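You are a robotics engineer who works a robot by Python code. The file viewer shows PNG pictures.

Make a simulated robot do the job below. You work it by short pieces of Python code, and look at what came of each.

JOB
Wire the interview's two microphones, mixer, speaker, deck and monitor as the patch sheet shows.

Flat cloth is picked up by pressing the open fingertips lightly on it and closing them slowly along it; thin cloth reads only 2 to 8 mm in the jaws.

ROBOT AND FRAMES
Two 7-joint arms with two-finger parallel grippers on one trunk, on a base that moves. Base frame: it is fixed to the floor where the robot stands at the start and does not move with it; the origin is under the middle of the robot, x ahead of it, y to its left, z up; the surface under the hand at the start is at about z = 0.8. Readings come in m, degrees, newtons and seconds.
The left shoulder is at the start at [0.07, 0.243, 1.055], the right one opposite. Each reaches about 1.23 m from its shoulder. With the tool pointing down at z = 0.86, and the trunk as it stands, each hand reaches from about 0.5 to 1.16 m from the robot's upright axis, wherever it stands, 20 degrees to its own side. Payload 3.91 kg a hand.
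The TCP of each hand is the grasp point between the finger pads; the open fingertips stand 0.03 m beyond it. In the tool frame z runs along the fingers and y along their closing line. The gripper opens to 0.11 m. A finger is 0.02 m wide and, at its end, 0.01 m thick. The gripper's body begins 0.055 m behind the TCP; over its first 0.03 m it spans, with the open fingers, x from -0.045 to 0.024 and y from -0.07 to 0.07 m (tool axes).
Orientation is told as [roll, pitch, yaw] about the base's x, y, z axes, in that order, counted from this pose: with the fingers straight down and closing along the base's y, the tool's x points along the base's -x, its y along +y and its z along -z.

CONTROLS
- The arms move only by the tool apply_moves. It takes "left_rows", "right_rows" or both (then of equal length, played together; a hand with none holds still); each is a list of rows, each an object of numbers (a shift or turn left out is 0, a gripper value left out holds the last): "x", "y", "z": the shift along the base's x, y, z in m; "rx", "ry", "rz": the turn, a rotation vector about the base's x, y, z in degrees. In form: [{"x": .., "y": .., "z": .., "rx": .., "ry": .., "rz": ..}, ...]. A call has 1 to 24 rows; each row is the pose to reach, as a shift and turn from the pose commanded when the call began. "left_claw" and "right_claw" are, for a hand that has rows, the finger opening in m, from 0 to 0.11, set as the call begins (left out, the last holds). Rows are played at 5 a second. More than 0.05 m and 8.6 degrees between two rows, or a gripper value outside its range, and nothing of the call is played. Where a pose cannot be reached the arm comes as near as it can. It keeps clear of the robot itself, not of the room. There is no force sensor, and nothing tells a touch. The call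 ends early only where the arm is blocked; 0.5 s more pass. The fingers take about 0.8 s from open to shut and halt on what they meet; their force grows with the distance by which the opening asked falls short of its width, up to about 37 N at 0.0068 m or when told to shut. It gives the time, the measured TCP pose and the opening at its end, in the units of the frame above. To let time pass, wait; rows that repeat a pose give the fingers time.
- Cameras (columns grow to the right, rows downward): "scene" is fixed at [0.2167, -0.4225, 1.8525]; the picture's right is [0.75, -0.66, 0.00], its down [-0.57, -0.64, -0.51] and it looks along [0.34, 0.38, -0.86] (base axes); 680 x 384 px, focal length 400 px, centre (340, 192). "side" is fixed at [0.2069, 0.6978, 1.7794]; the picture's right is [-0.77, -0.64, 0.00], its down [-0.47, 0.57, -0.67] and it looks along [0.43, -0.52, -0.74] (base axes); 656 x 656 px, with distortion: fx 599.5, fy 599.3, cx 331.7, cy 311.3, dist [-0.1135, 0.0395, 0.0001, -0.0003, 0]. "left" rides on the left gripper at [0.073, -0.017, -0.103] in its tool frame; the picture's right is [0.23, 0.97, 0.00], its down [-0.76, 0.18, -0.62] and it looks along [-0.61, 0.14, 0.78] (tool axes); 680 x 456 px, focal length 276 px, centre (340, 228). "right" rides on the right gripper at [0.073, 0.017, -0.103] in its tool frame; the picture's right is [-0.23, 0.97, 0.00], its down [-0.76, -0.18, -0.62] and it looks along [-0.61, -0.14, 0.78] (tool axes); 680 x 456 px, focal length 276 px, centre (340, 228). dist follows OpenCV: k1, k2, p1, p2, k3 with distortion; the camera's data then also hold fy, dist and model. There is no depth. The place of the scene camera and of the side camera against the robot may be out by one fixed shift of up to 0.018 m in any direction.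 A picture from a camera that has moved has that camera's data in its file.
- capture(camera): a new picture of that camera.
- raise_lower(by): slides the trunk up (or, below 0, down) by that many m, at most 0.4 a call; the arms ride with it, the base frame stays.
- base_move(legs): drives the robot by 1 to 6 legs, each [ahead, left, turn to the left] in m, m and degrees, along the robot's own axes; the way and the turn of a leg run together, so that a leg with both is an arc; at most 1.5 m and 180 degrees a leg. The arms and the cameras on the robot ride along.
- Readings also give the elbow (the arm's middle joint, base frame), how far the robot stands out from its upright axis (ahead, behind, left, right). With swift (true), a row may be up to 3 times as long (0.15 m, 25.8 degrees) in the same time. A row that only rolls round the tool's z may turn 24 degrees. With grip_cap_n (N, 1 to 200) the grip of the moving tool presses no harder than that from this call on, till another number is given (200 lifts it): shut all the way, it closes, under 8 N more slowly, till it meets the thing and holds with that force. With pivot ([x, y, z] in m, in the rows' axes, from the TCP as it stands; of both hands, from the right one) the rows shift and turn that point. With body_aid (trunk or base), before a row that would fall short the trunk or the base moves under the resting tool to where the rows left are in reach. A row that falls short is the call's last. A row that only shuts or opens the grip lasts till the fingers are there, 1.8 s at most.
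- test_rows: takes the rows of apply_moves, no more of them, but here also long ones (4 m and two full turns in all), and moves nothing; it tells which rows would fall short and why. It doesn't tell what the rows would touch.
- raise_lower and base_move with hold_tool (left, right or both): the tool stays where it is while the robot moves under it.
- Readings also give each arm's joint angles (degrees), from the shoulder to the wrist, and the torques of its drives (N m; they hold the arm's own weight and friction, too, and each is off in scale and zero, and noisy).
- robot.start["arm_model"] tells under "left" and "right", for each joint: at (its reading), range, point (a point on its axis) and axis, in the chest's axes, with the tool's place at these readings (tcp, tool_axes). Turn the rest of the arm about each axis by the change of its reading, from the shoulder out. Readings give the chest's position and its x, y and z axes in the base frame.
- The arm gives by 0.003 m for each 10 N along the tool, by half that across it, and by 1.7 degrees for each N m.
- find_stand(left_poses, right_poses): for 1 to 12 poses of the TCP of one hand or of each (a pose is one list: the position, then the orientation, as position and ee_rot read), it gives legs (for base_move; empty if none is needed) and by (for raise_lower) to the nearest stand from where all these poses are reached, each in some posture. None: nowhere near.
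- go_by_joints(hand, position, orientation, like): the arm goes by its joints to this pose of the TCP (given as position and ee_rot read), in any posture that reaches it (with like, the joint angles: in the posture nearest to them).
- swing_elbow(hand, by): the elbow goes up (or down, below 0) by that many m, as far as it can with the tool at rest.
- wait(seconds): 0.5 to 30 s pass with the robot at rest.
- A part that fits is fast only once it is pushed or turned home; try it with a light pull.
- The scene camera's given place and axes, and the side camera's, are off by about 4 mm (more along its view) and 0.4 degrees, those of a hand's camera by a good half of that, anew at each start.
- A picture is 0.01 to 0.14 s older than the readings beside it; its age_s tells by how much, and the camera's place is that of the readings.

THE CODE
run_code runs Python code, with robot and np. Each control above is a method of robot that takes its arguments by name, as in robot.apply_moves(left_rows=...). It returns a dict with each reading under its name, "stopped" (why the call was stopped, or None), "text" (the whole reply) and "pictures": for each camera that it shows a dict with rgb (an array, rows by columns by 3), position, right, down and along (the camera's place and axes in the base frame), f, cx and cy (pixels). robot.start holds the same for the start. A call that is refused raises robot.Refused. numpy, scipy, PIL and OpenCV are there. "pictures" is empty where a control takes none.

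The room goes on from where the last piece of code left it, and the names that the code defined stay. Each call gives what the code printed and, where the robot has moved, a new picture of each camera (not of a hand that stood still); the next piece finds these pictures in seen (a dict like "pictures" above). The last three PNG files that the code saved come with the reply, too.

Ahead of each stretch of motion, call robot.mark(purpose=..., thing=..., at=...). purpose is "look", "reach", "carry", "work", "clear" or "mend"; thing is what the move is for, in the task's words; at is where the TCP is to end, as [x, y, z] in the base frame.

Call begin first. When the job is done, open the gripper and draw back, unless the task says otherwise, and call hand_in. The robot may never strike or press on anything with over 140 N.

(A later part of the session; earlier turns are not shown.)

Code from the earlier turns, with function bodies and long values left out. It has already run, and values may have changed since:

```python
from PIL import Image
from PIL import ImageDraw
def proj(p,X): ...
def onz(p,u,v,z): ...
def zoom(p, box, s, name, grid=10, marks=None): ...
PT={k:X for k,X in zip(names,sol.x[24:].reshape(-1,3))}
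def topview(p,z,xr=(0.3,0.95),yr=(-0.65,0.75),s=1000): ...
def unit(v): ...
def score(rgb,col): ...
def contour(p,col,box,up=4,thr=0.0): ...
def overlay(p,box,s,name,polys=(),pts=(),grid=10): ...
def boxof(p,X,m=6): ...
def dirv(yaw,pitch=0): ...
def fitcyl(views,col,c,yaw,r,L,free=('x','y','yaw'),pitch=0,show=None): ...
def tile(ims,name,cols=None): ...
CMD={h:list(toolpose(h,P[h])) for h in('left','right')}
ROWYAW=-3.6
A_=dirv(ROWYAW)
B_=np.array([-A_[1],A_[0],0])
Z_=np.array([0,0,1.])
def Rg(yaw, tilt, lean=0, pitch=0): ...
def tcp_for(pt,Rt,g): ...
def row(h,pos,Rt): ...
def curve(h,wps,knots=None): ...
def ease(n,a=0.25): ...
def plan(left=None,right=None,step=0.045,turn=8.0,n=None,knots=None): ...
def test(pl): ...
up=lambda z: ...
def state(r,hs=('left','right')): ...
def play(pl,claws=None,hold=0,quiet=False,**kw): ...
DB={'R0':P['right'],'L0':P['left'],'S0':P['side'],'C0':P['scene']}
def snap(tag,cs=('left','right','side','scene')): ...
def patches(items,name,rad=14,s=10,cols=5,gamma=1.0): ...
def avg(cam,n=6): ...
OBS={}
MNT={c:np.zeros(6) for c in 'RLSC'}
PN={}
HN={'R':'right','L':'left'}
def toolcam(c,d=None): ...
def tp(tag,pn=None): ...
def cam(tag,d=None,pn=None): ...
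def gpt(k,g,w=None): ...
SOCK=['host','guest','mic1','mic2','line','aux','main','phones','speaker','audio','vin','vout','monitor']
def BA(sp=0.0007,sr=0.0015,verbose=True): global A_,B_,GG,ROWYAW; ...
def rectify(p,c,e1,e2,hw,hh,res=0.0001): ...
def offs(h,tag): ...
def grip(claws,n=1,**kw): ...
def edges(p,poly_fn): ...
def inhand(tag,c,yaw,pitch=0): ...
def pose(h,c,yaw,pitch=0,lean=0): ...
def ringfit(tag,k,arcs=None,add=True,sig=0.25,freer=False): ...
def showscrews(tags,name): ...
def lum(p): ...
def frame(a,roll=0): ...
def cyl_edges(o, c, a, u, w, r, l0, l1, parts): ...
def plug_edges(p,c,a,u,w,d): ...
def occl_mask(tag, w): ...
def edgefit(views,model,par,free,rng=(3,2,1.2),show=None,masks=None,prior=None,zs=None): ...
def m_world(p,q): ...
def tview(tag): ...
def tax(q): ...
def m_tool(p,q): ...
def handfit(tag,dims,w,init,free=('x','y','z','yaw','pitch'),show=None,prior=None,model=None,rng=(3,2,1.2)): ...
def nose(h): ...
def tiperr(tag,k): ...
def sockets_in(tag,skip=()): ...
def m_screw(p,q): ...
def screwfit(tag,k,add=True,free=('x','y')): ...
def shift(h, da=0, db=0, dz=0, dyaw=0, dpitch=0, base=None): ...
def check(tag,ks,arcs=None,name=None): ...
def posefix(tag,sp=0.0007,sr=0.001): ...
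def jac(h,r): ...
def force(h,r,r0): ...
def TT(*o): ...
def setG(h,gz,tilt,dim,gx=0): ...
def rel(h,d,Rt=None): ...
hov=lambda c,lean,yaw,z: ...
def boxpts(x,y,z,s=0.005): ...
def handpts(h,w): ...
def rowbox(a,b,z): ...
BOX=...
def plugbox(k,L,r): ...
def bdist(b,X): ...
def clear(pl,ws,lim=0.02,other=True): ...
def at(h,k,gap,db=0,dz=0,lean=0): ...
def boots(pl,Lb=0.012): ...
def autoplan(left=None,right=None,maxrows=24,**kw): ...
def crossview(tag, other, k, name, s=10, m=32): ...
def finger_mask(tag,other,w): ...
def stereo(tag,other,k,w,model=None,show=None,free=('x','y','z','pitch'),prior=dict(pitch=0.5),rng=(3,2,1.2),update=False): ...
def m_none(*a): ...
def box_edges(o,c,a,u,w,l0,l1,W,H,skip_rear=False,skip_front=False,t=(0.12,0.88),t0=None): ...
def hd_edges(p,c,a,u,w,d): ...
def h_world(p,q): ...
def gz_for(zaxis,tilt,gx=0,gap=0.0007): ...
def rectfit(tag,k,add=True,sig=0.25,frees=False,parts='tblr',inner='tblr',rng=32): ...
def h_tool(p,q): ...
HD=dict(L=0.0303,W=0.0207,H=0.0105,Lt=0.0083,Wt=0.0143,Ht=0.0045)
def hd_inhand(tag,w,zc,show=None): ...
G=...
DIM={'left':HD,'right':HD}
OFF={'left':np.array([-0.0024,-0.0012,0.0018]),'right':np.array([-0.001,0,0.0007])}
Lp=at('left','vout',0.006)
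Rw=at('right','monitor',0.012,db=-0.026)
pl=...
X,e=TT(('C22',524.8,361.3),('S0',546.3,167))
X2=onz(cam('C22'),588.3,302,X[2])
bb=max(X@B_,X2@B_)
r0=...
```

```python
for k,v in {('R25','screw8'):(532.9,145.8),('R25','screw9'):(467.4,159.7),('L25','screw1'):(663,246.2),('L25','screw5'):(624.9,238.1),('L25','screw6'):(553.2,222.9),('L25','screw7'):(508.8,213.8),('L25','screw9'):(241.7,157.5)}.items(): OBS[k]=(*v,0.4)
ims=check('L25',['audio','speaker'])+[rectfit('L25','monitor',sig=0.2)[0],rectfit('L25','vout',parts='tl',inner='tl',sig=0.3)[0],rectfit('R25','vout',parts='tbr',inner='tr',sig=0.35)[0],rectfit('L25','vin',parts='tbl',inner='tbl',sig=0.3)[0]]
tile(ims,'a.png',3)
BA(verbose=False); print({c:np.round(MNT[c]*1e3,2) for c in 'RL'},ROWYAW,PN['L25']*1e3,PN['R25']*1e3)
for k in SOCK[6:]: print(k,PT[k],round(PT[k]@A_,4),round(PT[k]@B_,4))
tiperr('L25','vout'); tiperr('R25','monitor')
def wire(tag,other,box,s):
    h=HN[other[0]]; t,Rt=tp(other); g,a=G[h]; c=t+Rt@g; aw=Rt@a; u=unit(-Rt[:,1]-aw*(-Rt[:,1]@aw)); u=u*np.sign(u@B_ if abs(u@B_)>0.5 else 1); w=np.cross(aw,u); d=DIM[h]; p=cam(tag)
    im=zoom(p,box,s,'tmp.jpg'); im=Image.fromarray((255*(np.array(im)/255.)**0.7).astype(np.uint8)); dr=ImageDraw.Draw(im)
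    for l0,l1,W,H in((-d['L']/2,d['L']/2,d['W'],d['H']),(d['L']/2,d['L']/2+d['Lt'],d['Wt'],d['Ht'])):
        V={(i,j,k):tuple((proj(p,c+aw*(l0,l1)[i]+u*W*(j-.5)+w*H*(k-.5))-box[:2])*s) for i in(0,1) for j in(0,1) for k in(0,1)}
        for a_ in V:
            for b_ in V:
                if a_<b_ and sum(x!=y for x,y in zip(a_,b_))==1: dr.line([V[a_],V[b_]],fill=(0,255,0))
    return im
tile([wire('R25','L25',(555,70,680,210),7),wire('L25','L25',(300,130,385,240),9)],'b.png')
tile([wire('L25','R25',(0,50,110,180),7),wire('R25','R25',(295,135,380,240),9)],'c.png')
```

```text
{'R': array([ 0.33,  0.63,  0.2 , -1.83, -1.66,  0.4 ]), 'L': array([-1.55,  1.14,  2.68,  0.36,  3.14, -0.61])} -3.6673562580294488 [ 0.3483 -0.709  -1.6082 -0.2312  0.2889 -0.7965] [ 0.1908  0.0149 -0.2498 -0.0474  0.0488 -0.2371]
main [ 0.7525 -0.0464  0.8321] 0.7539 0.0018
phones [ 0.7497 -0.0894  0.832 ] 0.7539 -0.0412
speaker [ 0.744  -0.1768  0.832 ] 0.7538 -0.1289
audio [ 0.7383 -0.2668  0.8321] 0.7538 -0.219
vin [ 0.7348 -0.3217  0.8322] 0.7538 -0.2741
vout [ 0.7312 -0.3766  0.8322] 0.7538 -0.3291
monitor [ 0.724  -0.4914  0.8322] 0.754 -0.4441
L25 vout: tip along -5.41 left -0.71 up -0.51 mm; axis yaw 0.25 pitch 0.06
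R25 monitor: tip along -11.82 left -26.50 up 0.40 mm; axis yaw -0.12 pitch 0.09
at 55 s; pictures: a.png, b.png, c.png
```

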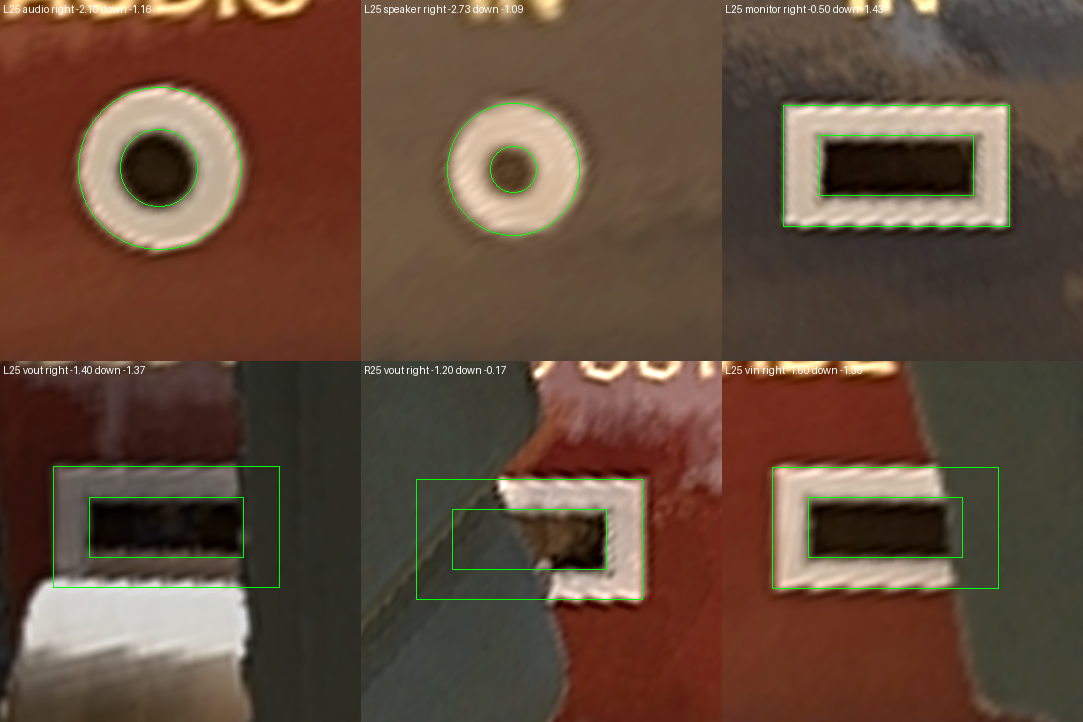

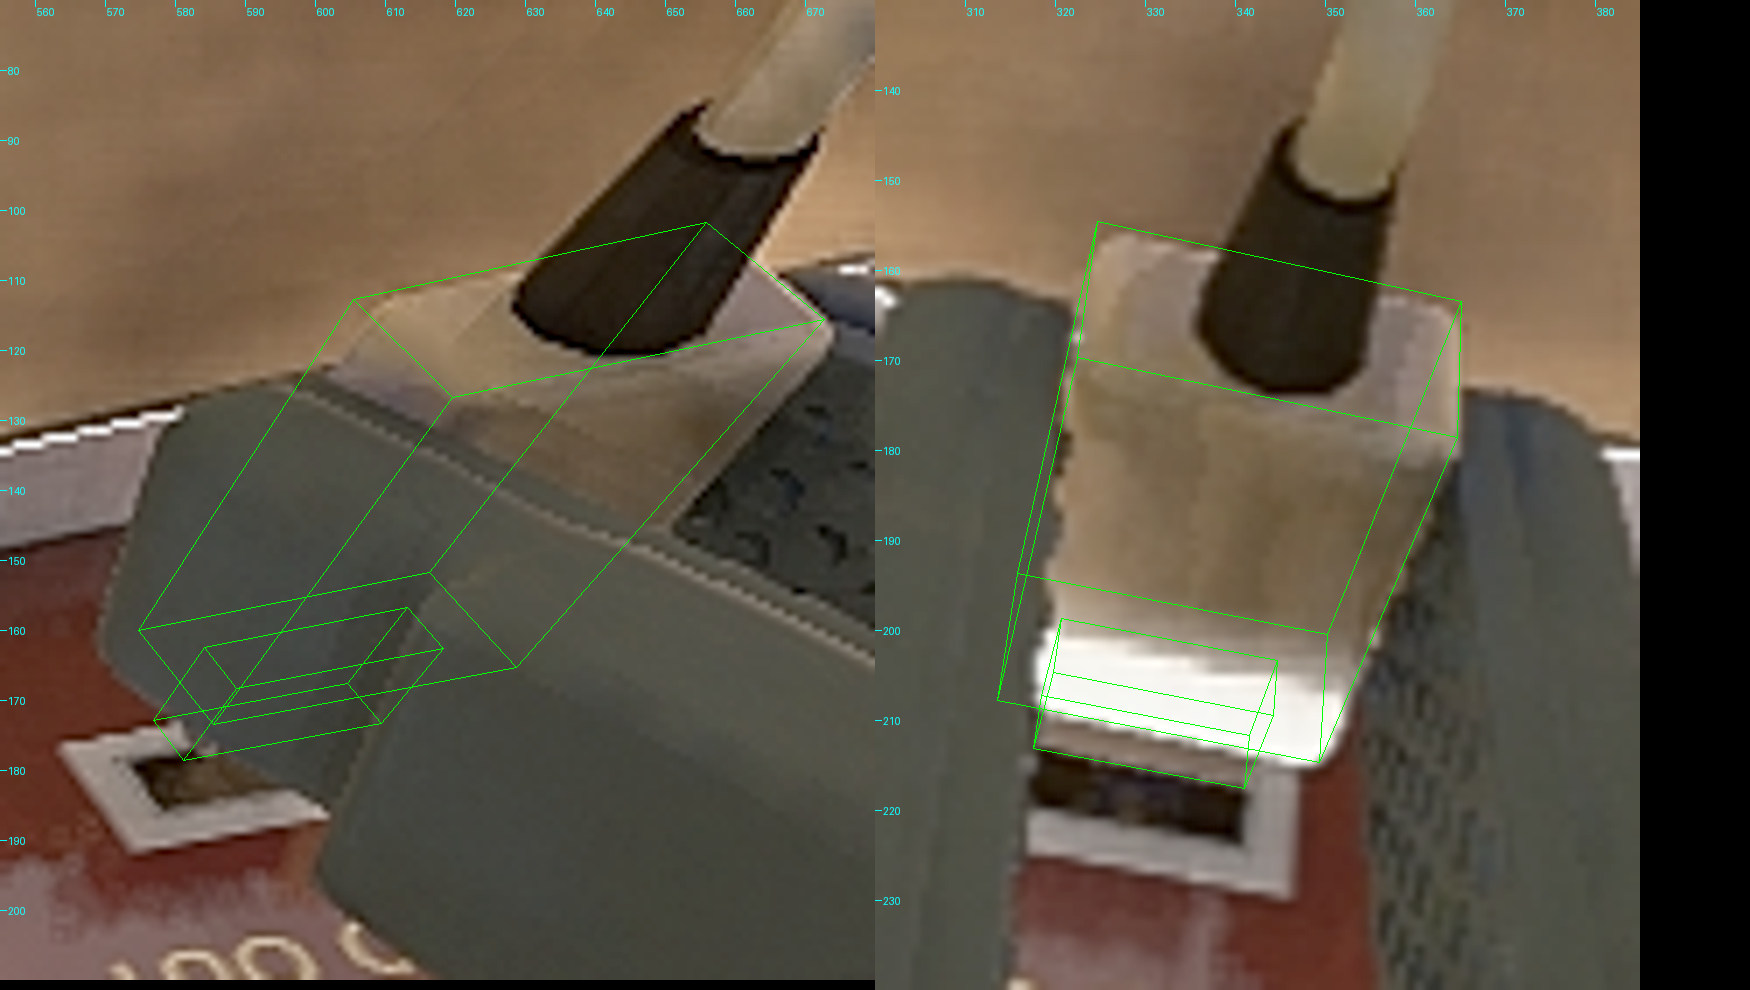

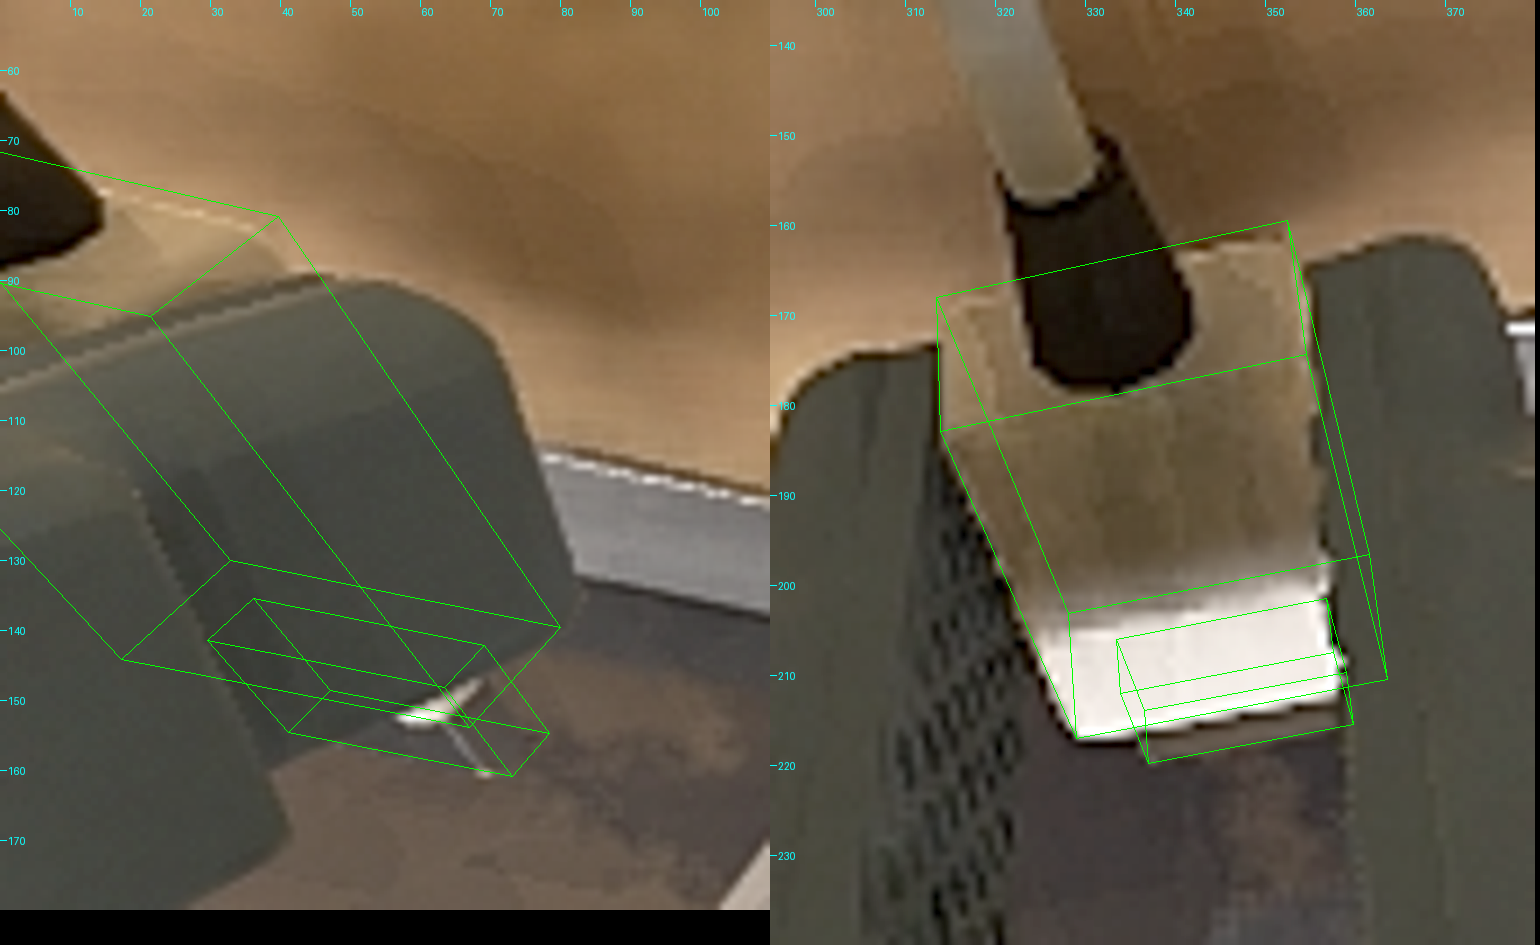

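```python
def lift_in_hand(h,dz,da=0):
    g,a=G[h]; G[h]=(g+CMD[h][1].T@(Z_*dz+A_*da),a)
lift_in_hand('left',0.0007,-0.0002); lift_in_hand('right',0.001,-0.0006)
robot.mark(purpose='work',thing='white cable into deck video out',at=shift('left',0.014)[0].tolist())
L_a=shift('left',0.0022,0.0007,-0.0002,-0.25,0)
r=play({'left':[L_a]+[shift('left',d,base=L_a) for d in(0.0012,0.0035,0.006,0.0085)]}); q=snap(26,('left','right')); print(force('left',r,r0))
def fixL(tag):
    ims=check(tag,['audio','speaker'])+[rectfit(tag,'monitor',sig=0.2)[0],rectfit(tag,'vin',parts='tbl',inner='tbl',sig=0.3)[0]]; posefix(tag); return ims
ims=fixL('L26'); tiperr('L26','vout')
tile([wire('L26','L26',(300,130,385,240),9),zoom(q['left'],(300,130,385,240),9,'tmp.jpg')],'a.png')
```

```text
t 56.0 chest [0.0084, -0.007, 1.0601] pics []
left: w=0.0199 elbow=[0.5809, 0.1101, 1.1884] j=[105.2, -10.1, -107.7, 82.7, 89.4, -71.3, 89.5] tq=[50.71, 9.65, 19.65, -7.9, -1.82, -0.23, -0.64]
left cam-tcp=[ 0.7011 -0.3752  0.8585] err(mm)=[-4.4  -1.88  1.59] rot err=[ 0.27  0.58 -0.17]
right cam-tcp=[ 0.6746 -0.5146  0.859 ] err(mm)=[-1.61 -0.14  1.24] rot err=[ 0.01 -0.1  -0.13]
[ 6.3 -0.7  3.9]
L26 pose fix [ 0.53  0.63 -0.68 -0.07  0.02  0.98] rms 0.28
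L26 vout: tip along 3.17 left 0.06 up -0.91 mm; axis yaw -0.35 pitch -0.59
at 56 s; pictures: scene, left, side, a.png
```

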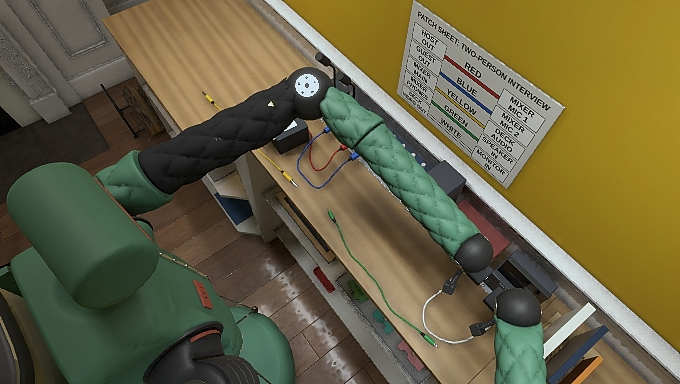

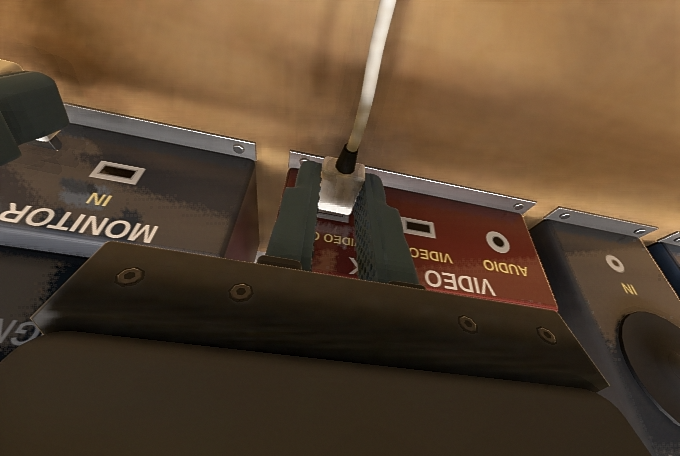

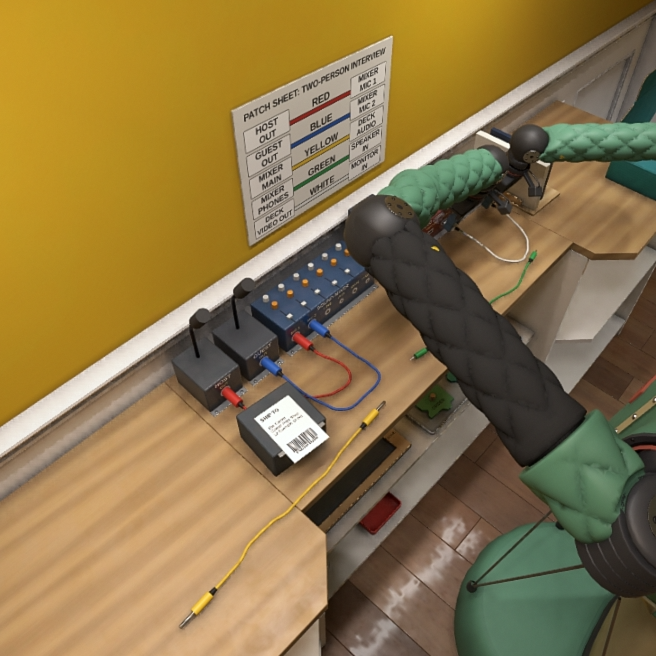

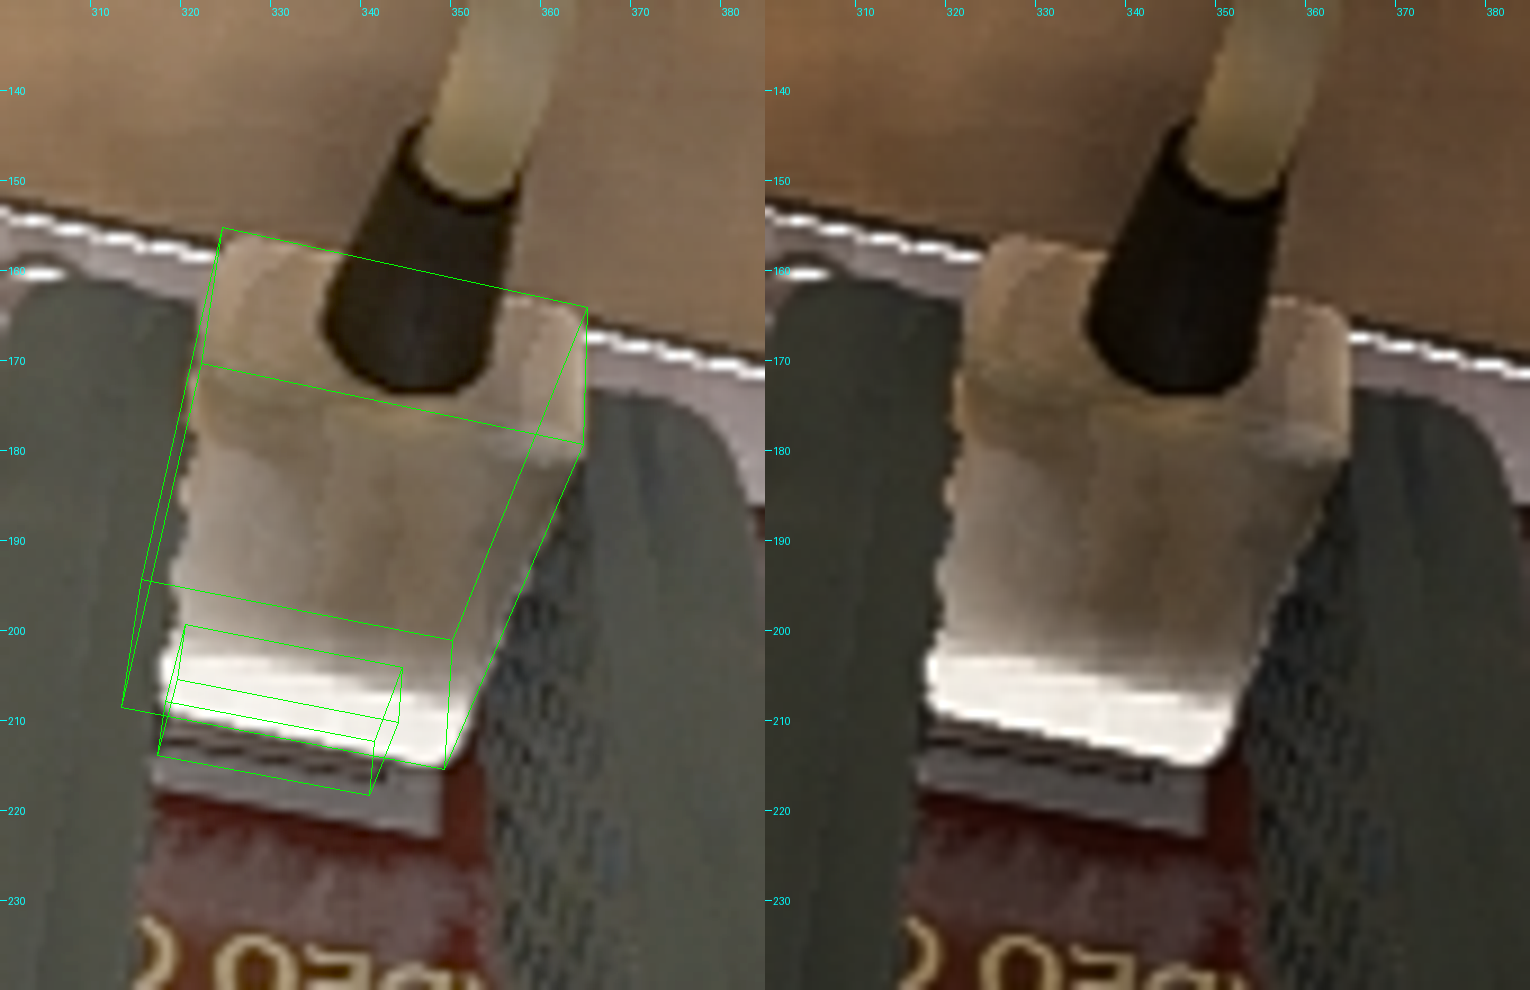

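```python
r=play({'left':[shift('left',d,dz=0.0002) for d in(0.003,0.0065,0.009,0.0108)]}); q=snap(27,('left','right')); print(force('left',r,r0))
ims=fixL('L27'); tiperr('L27','vout')
tile([zoom(q['left'],(300,170,385,240),9,'tmp.jpg'),zoom(q['right'],(555,130,640,200),9,'tmp.jpg')],'a.png')
```

```text
t 57.0 chest [0.0072, -0.0068, 1.0591] pics []
left: w=0.0199 elbow=[0.5782, 0.1109, 1.1833] j=[104.7, -10.2, -107.5, 81.4, 89.8, -71.6, 88.4] tq=[55.62, 15.39, 17.7, -12.52, -4.32, 0.03, -0.47]
left cam-tcp=[ 0.7077 -0.3756  0.8579] err(mm)=[-8.63 -1.59  0.81] rot err=[0.36 1.03 0.04]
right cam-tcp=[ 0.6727 -0.5157  0.8588] err(mm)=[-3.53 -1.21  1.07] rot err=[-0.04 -0.11 -0.2 ]
[17.2 -1.3  6. ]
L27 pose fix [ 0.61  0.41  0.06  0.24 -0.05  0.44] rms 0.17
L27 vout: tip along 9.61 left 0.01 up -1.01 mm; axis yaw -0.16 pitch -1.05
at 57 s; pictures: scene, left, side, a.png
```

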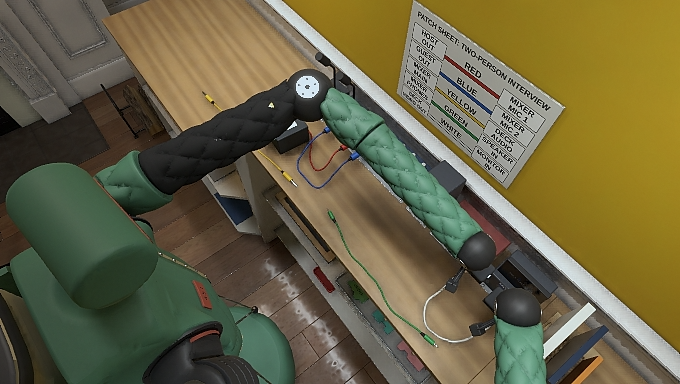

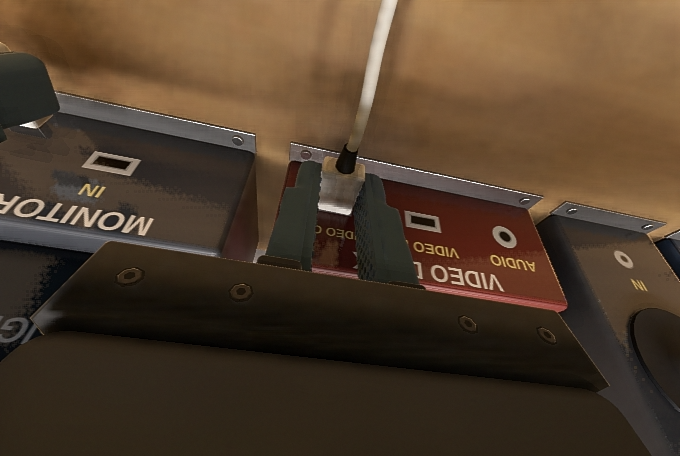

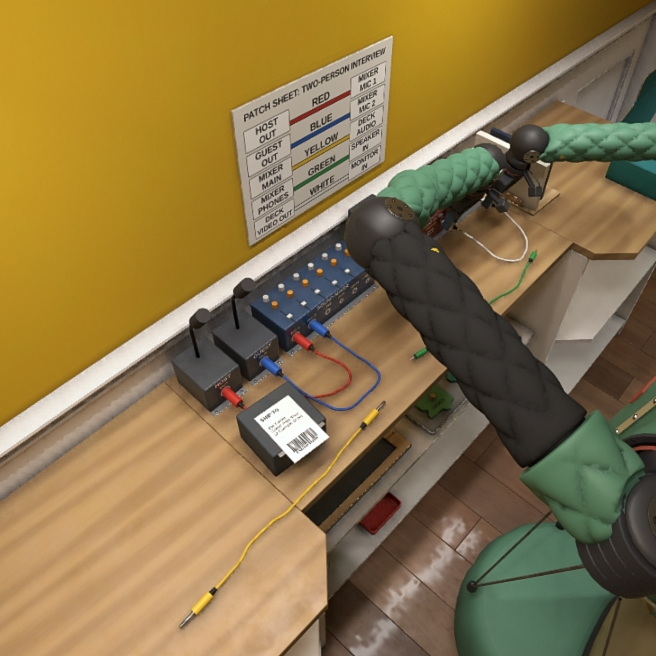

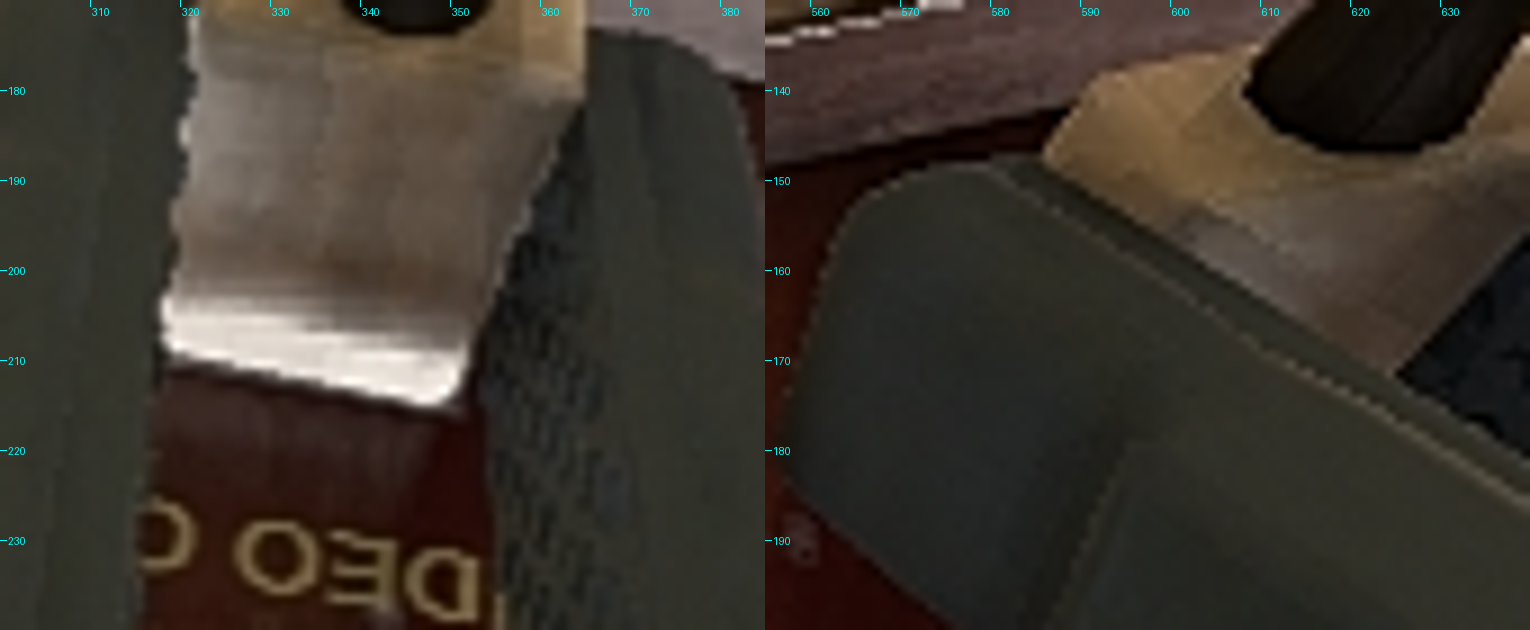

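```python
r=play({'left':[shift('left',0.002)]},quiet=True); q=snap(28,('left',)); print(force('left',r,r0)); fixL('L28'); tiperr('L28','vout'); i1=zoom(q['left'],(300,170,385,240),9,'tmp.jpg')
r=play({'left':[shift('left',-0.005),shift('left',-0.0102)]},quiet=True); q=snap(29); print(force('left',r,r0)); fixL('L29'); tiperr('L29','vout')
tile([i1,zoom(q['left'],(300,170,385,240),9,'tmp.jpg')],'a.png')
topview(cam('C29'),0.805,(0.42,0.8),(-0.62,0.1),2000).save('b.png')
```

```text
left cam-tcp=[ 0.7086 -0.3757  0.8576] err(mm)=[-9.76 -1.6   0.42] rot err=[0.47 1.21 0.05]
[24.6 -5.2  6.4]
L28 pose fix [-0.09  0.46  0.5  -0.08 -0.01  0.33] rms 0.17
L28 vout: tip along 9.70 left -0.04 up -1.07 mm; axis yaw -0.17 pitch -1.23
left cam-tcp=[ 0.7071 -0.3758  0.8586] err(mm)=[-1.07 -2.36  1.44] rot err=[ 0.03  0.02 -0.07]
right cam-tcp=[ 0.676  -0.5143  0.8586] err(mm)=[-0.26  0.2   0.9 ] rot err=[ 0.04 -0.09 -0.19]
[-1.8  3.8  1.7]
L29 pose fix [ 0.78  0.83 -1.02  0.85 -0.04  0.61] rms 0.37
L29 vout: tip along 9.63 left -0.01 up -0.88 mm; axis yaw -0.27 pitch -0.02
at 58 s; pictures: scene, side, a.png, b.png
```

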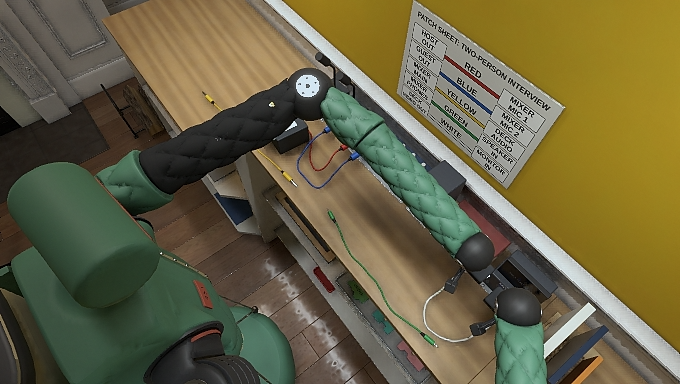

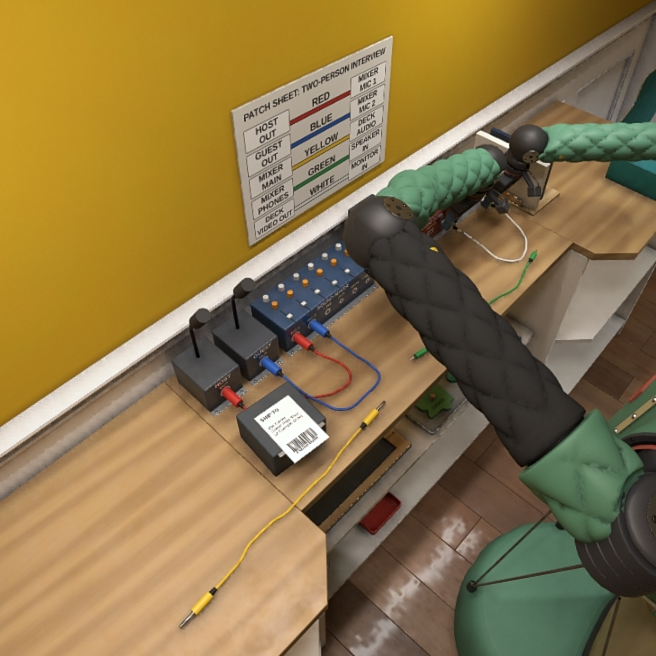

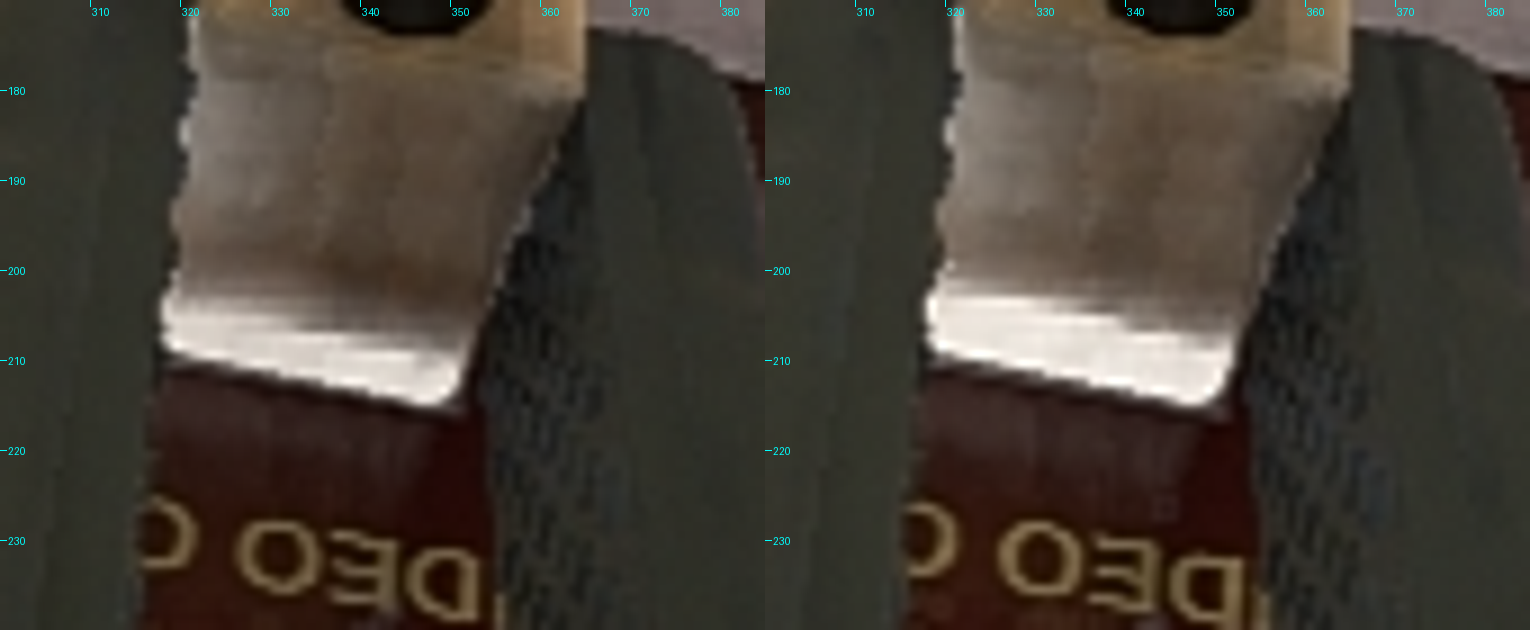

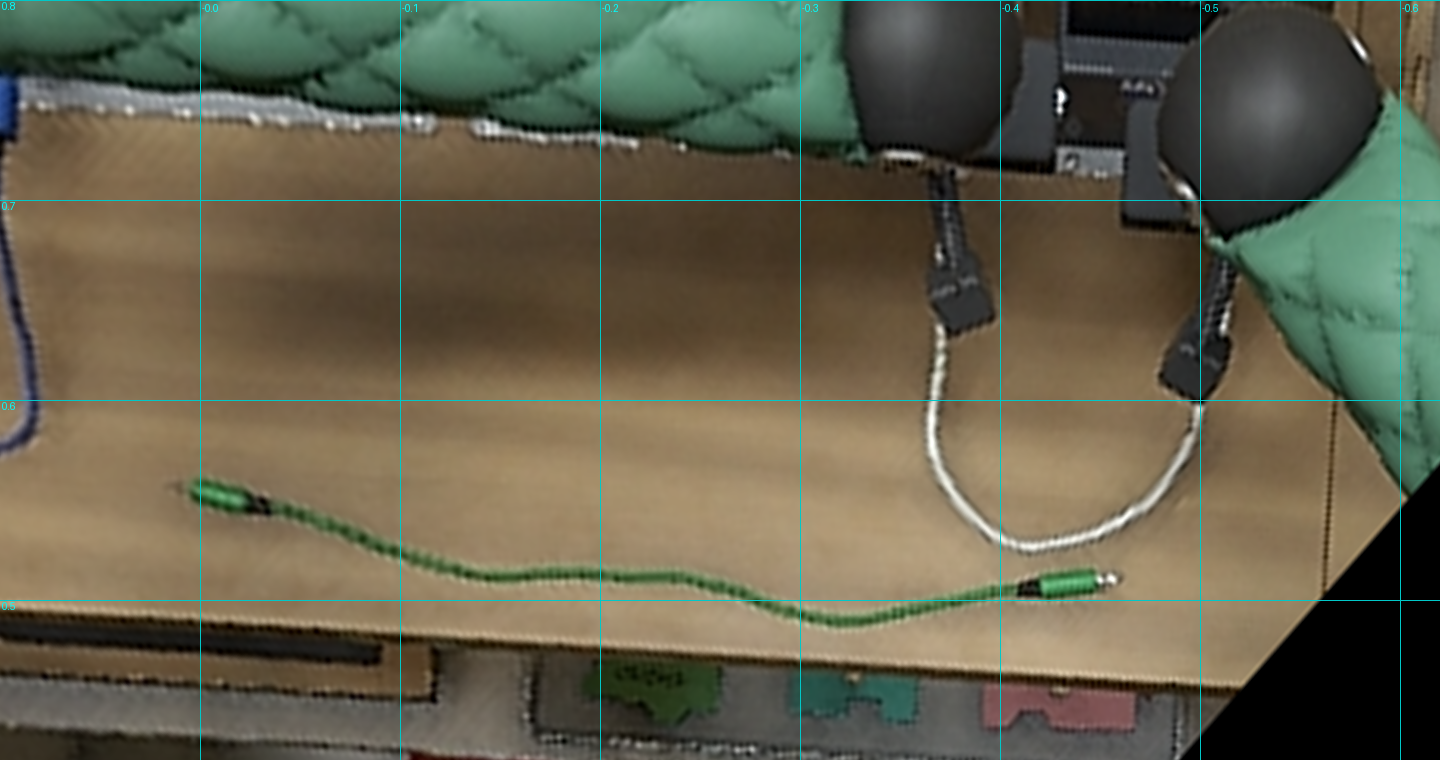

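```python
lift_in_hand('right',0.0007,-0.0009)
DESK=0.8001
OFF['right']=np.array([-0.001,-0.0002,0.001])
MINI=dict(r=0.0055,L=0.028,rt=0.00175,Lt=0.014)
fG=edgefit([cam('L17')],m_world,dict(x=0.551,y=-0.002,z=DESK+0.0055,yaw=86.3,pitch=0,**MINI),('x','y','yaw','r','L','Lt'),rng=(4,3,2,1.2),show='a.png',zs=8); print(fG)
fGR=edgefit([cam('R21')],m_world,dict(x=0.523,y=-0.43,z=DESK+0.0055,yaw=-93,pitch=0,**MINI),('x','y','yaw','r','L','Lt'),rng=(5,4,3,2,1.2),show='b.png',zs=8); print(fGR)
gzG=gz_for(0.0055,25,-0.001); print(gzG)
setG('left',gzG,25,MINI,-0.001)
GLc=np.array([0.5535,-0.009,DESK+0.0055]); ywL=77
Rp=at('right','monitor',0.005)
pl=autoplan(left=[rel('left',[-0.015,0.002,0.035]),pose('left',(0.665,-0.29,0.89),8),pose('left',(0.58,-0.07,0.875),64),pose('left',GLc+up(0.045),ywL)],
            right=[tuple(CMD['right']),shift('right',0.001,0.006),at('right','monitor',0.006,db=-0.002),Rp],step=0.047,turn=8.3)
print(len(pl['left']),test(pl)); clear(pl,dict(left=0.034,right=0.02))
print(robot.test_rows(left_rows=[row('left',*x) for x in(pl['left'][8],pl['left'][-1],pose('left',GLc,ywL+3))])['text'])
```

```text
({'x': 0.55071, 'y': -0.00181, 'z': 0.8056, 'yaw': 86.32427, 'pitch': 0.0, 'r': 0.00592, 'L': 0.02752, 'rt': 0.00175, 'Lt': 0.01174}, 0.12)
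({'x': 0.52437, 'y': -0.43122, 'z': 0.8056, 'yaw': -93.50308, 'pitch': 0.0, 'r': 0.00591, 'L': 0.02707, 'rt': 0.00175, 'Lt': 0.01296}, 0.11)
0.029000016399607524
16 every row is in reach
clearances mm (row): {'left finger deck': (np.float64(11.6), 0), 'hands': (np.float64(22.0), 0)}
every row is in reach
at 58 s; pictures: scene, side, a.png, b.png
```

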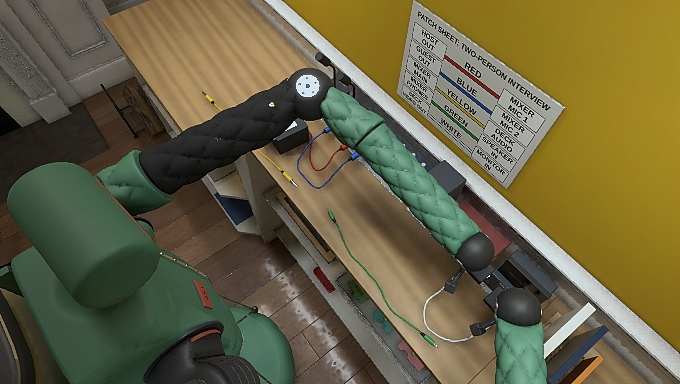

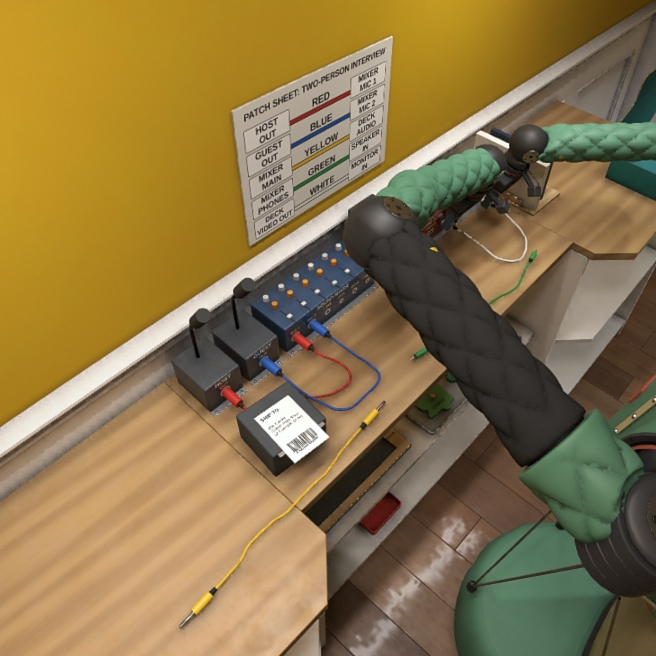

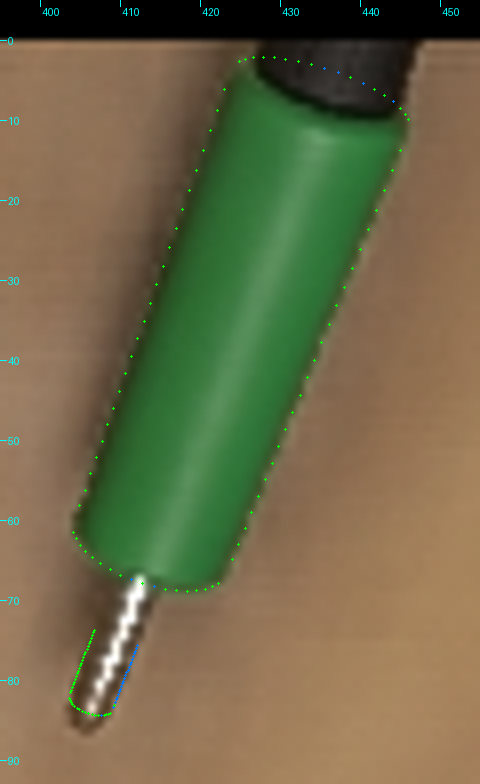

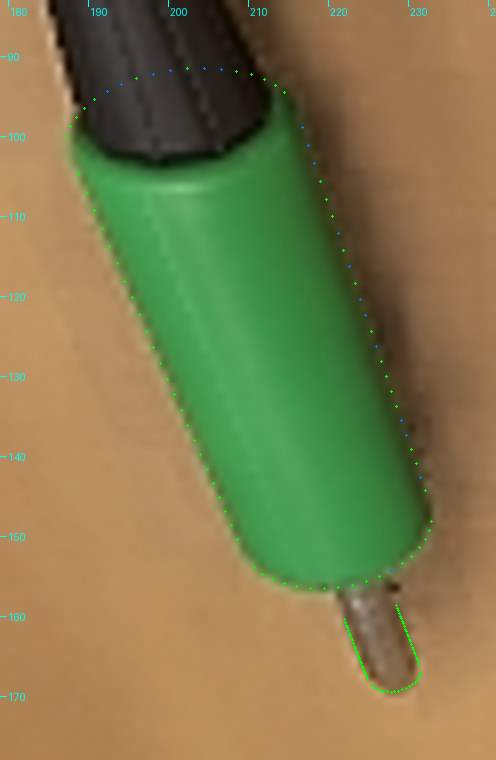

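```python
MINI=dict(r=0.0059,L=0.0274,rt=0.00175,Lt=0.0128)
gzG=gz_for(0.0059,25,-0.001); setG('left',gzG,25,MINI,-0.001); GLc[2]=DESK+0.0059
robot.mark(purpose='clear',thing='white cable, left plug',at=pl['left'][3][0].tolist())
grip(dict(left=0.032),quiet=True)
BOX['p_vout']=plugbox('vout',0.042,0.0105)
robot.mark(purpose='carry',thing='white cable to monitor in (left hand on to the green cable)',at=Rp[0].tolist())
r=play(pl,dict(left=0.028)); q=snap(30); r0=r
showscrews(['R30'],'b.png')
ims=[rectfit('R30','monitor',parts='tr',inner='tr',sig=0.3)[0]]
tile([wire('R30','R30',(295,135,380,240),9),ims[0]],'a.png')
```

```text
t 62.5 chest [0.0083, -0.0059, 1.0602] pics []
left: w=0.028 elbow=[0.5179, 0.2984, 1.3631] j=[126.3, 9.2, -125.3, 122.5, 107.4, -74.6, 172.9] tq=[41.37, 4.4, 12.98, -3.72, -0.31, -0.83, -0.55]
right: w=0.0196 elbow=[0.2064, -0.7652, 1.0953] j=[109.6, 78.4, -113.9, 118.5, -102.3, 70.9, -134.2] tq=[31.57, -9.93, 9.77, -0.71, -0.09, 0.37, 0.4]
left cam-tcp=[ 0.5517 -0.0207  0.8761] err(mm)=[-1.21 -0.04  1.4 ] rot err=[ 0.04  0.08 -0.05]
right cam-tcp=[ 0.6857 -0.489   0.8558] err(mm)=[-0.5  -0.28 -0.01] rot err=[-0.12 -0.12 -0.12]
at 63 s; pictures: scene, right, left, side, b.png, a.png
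```

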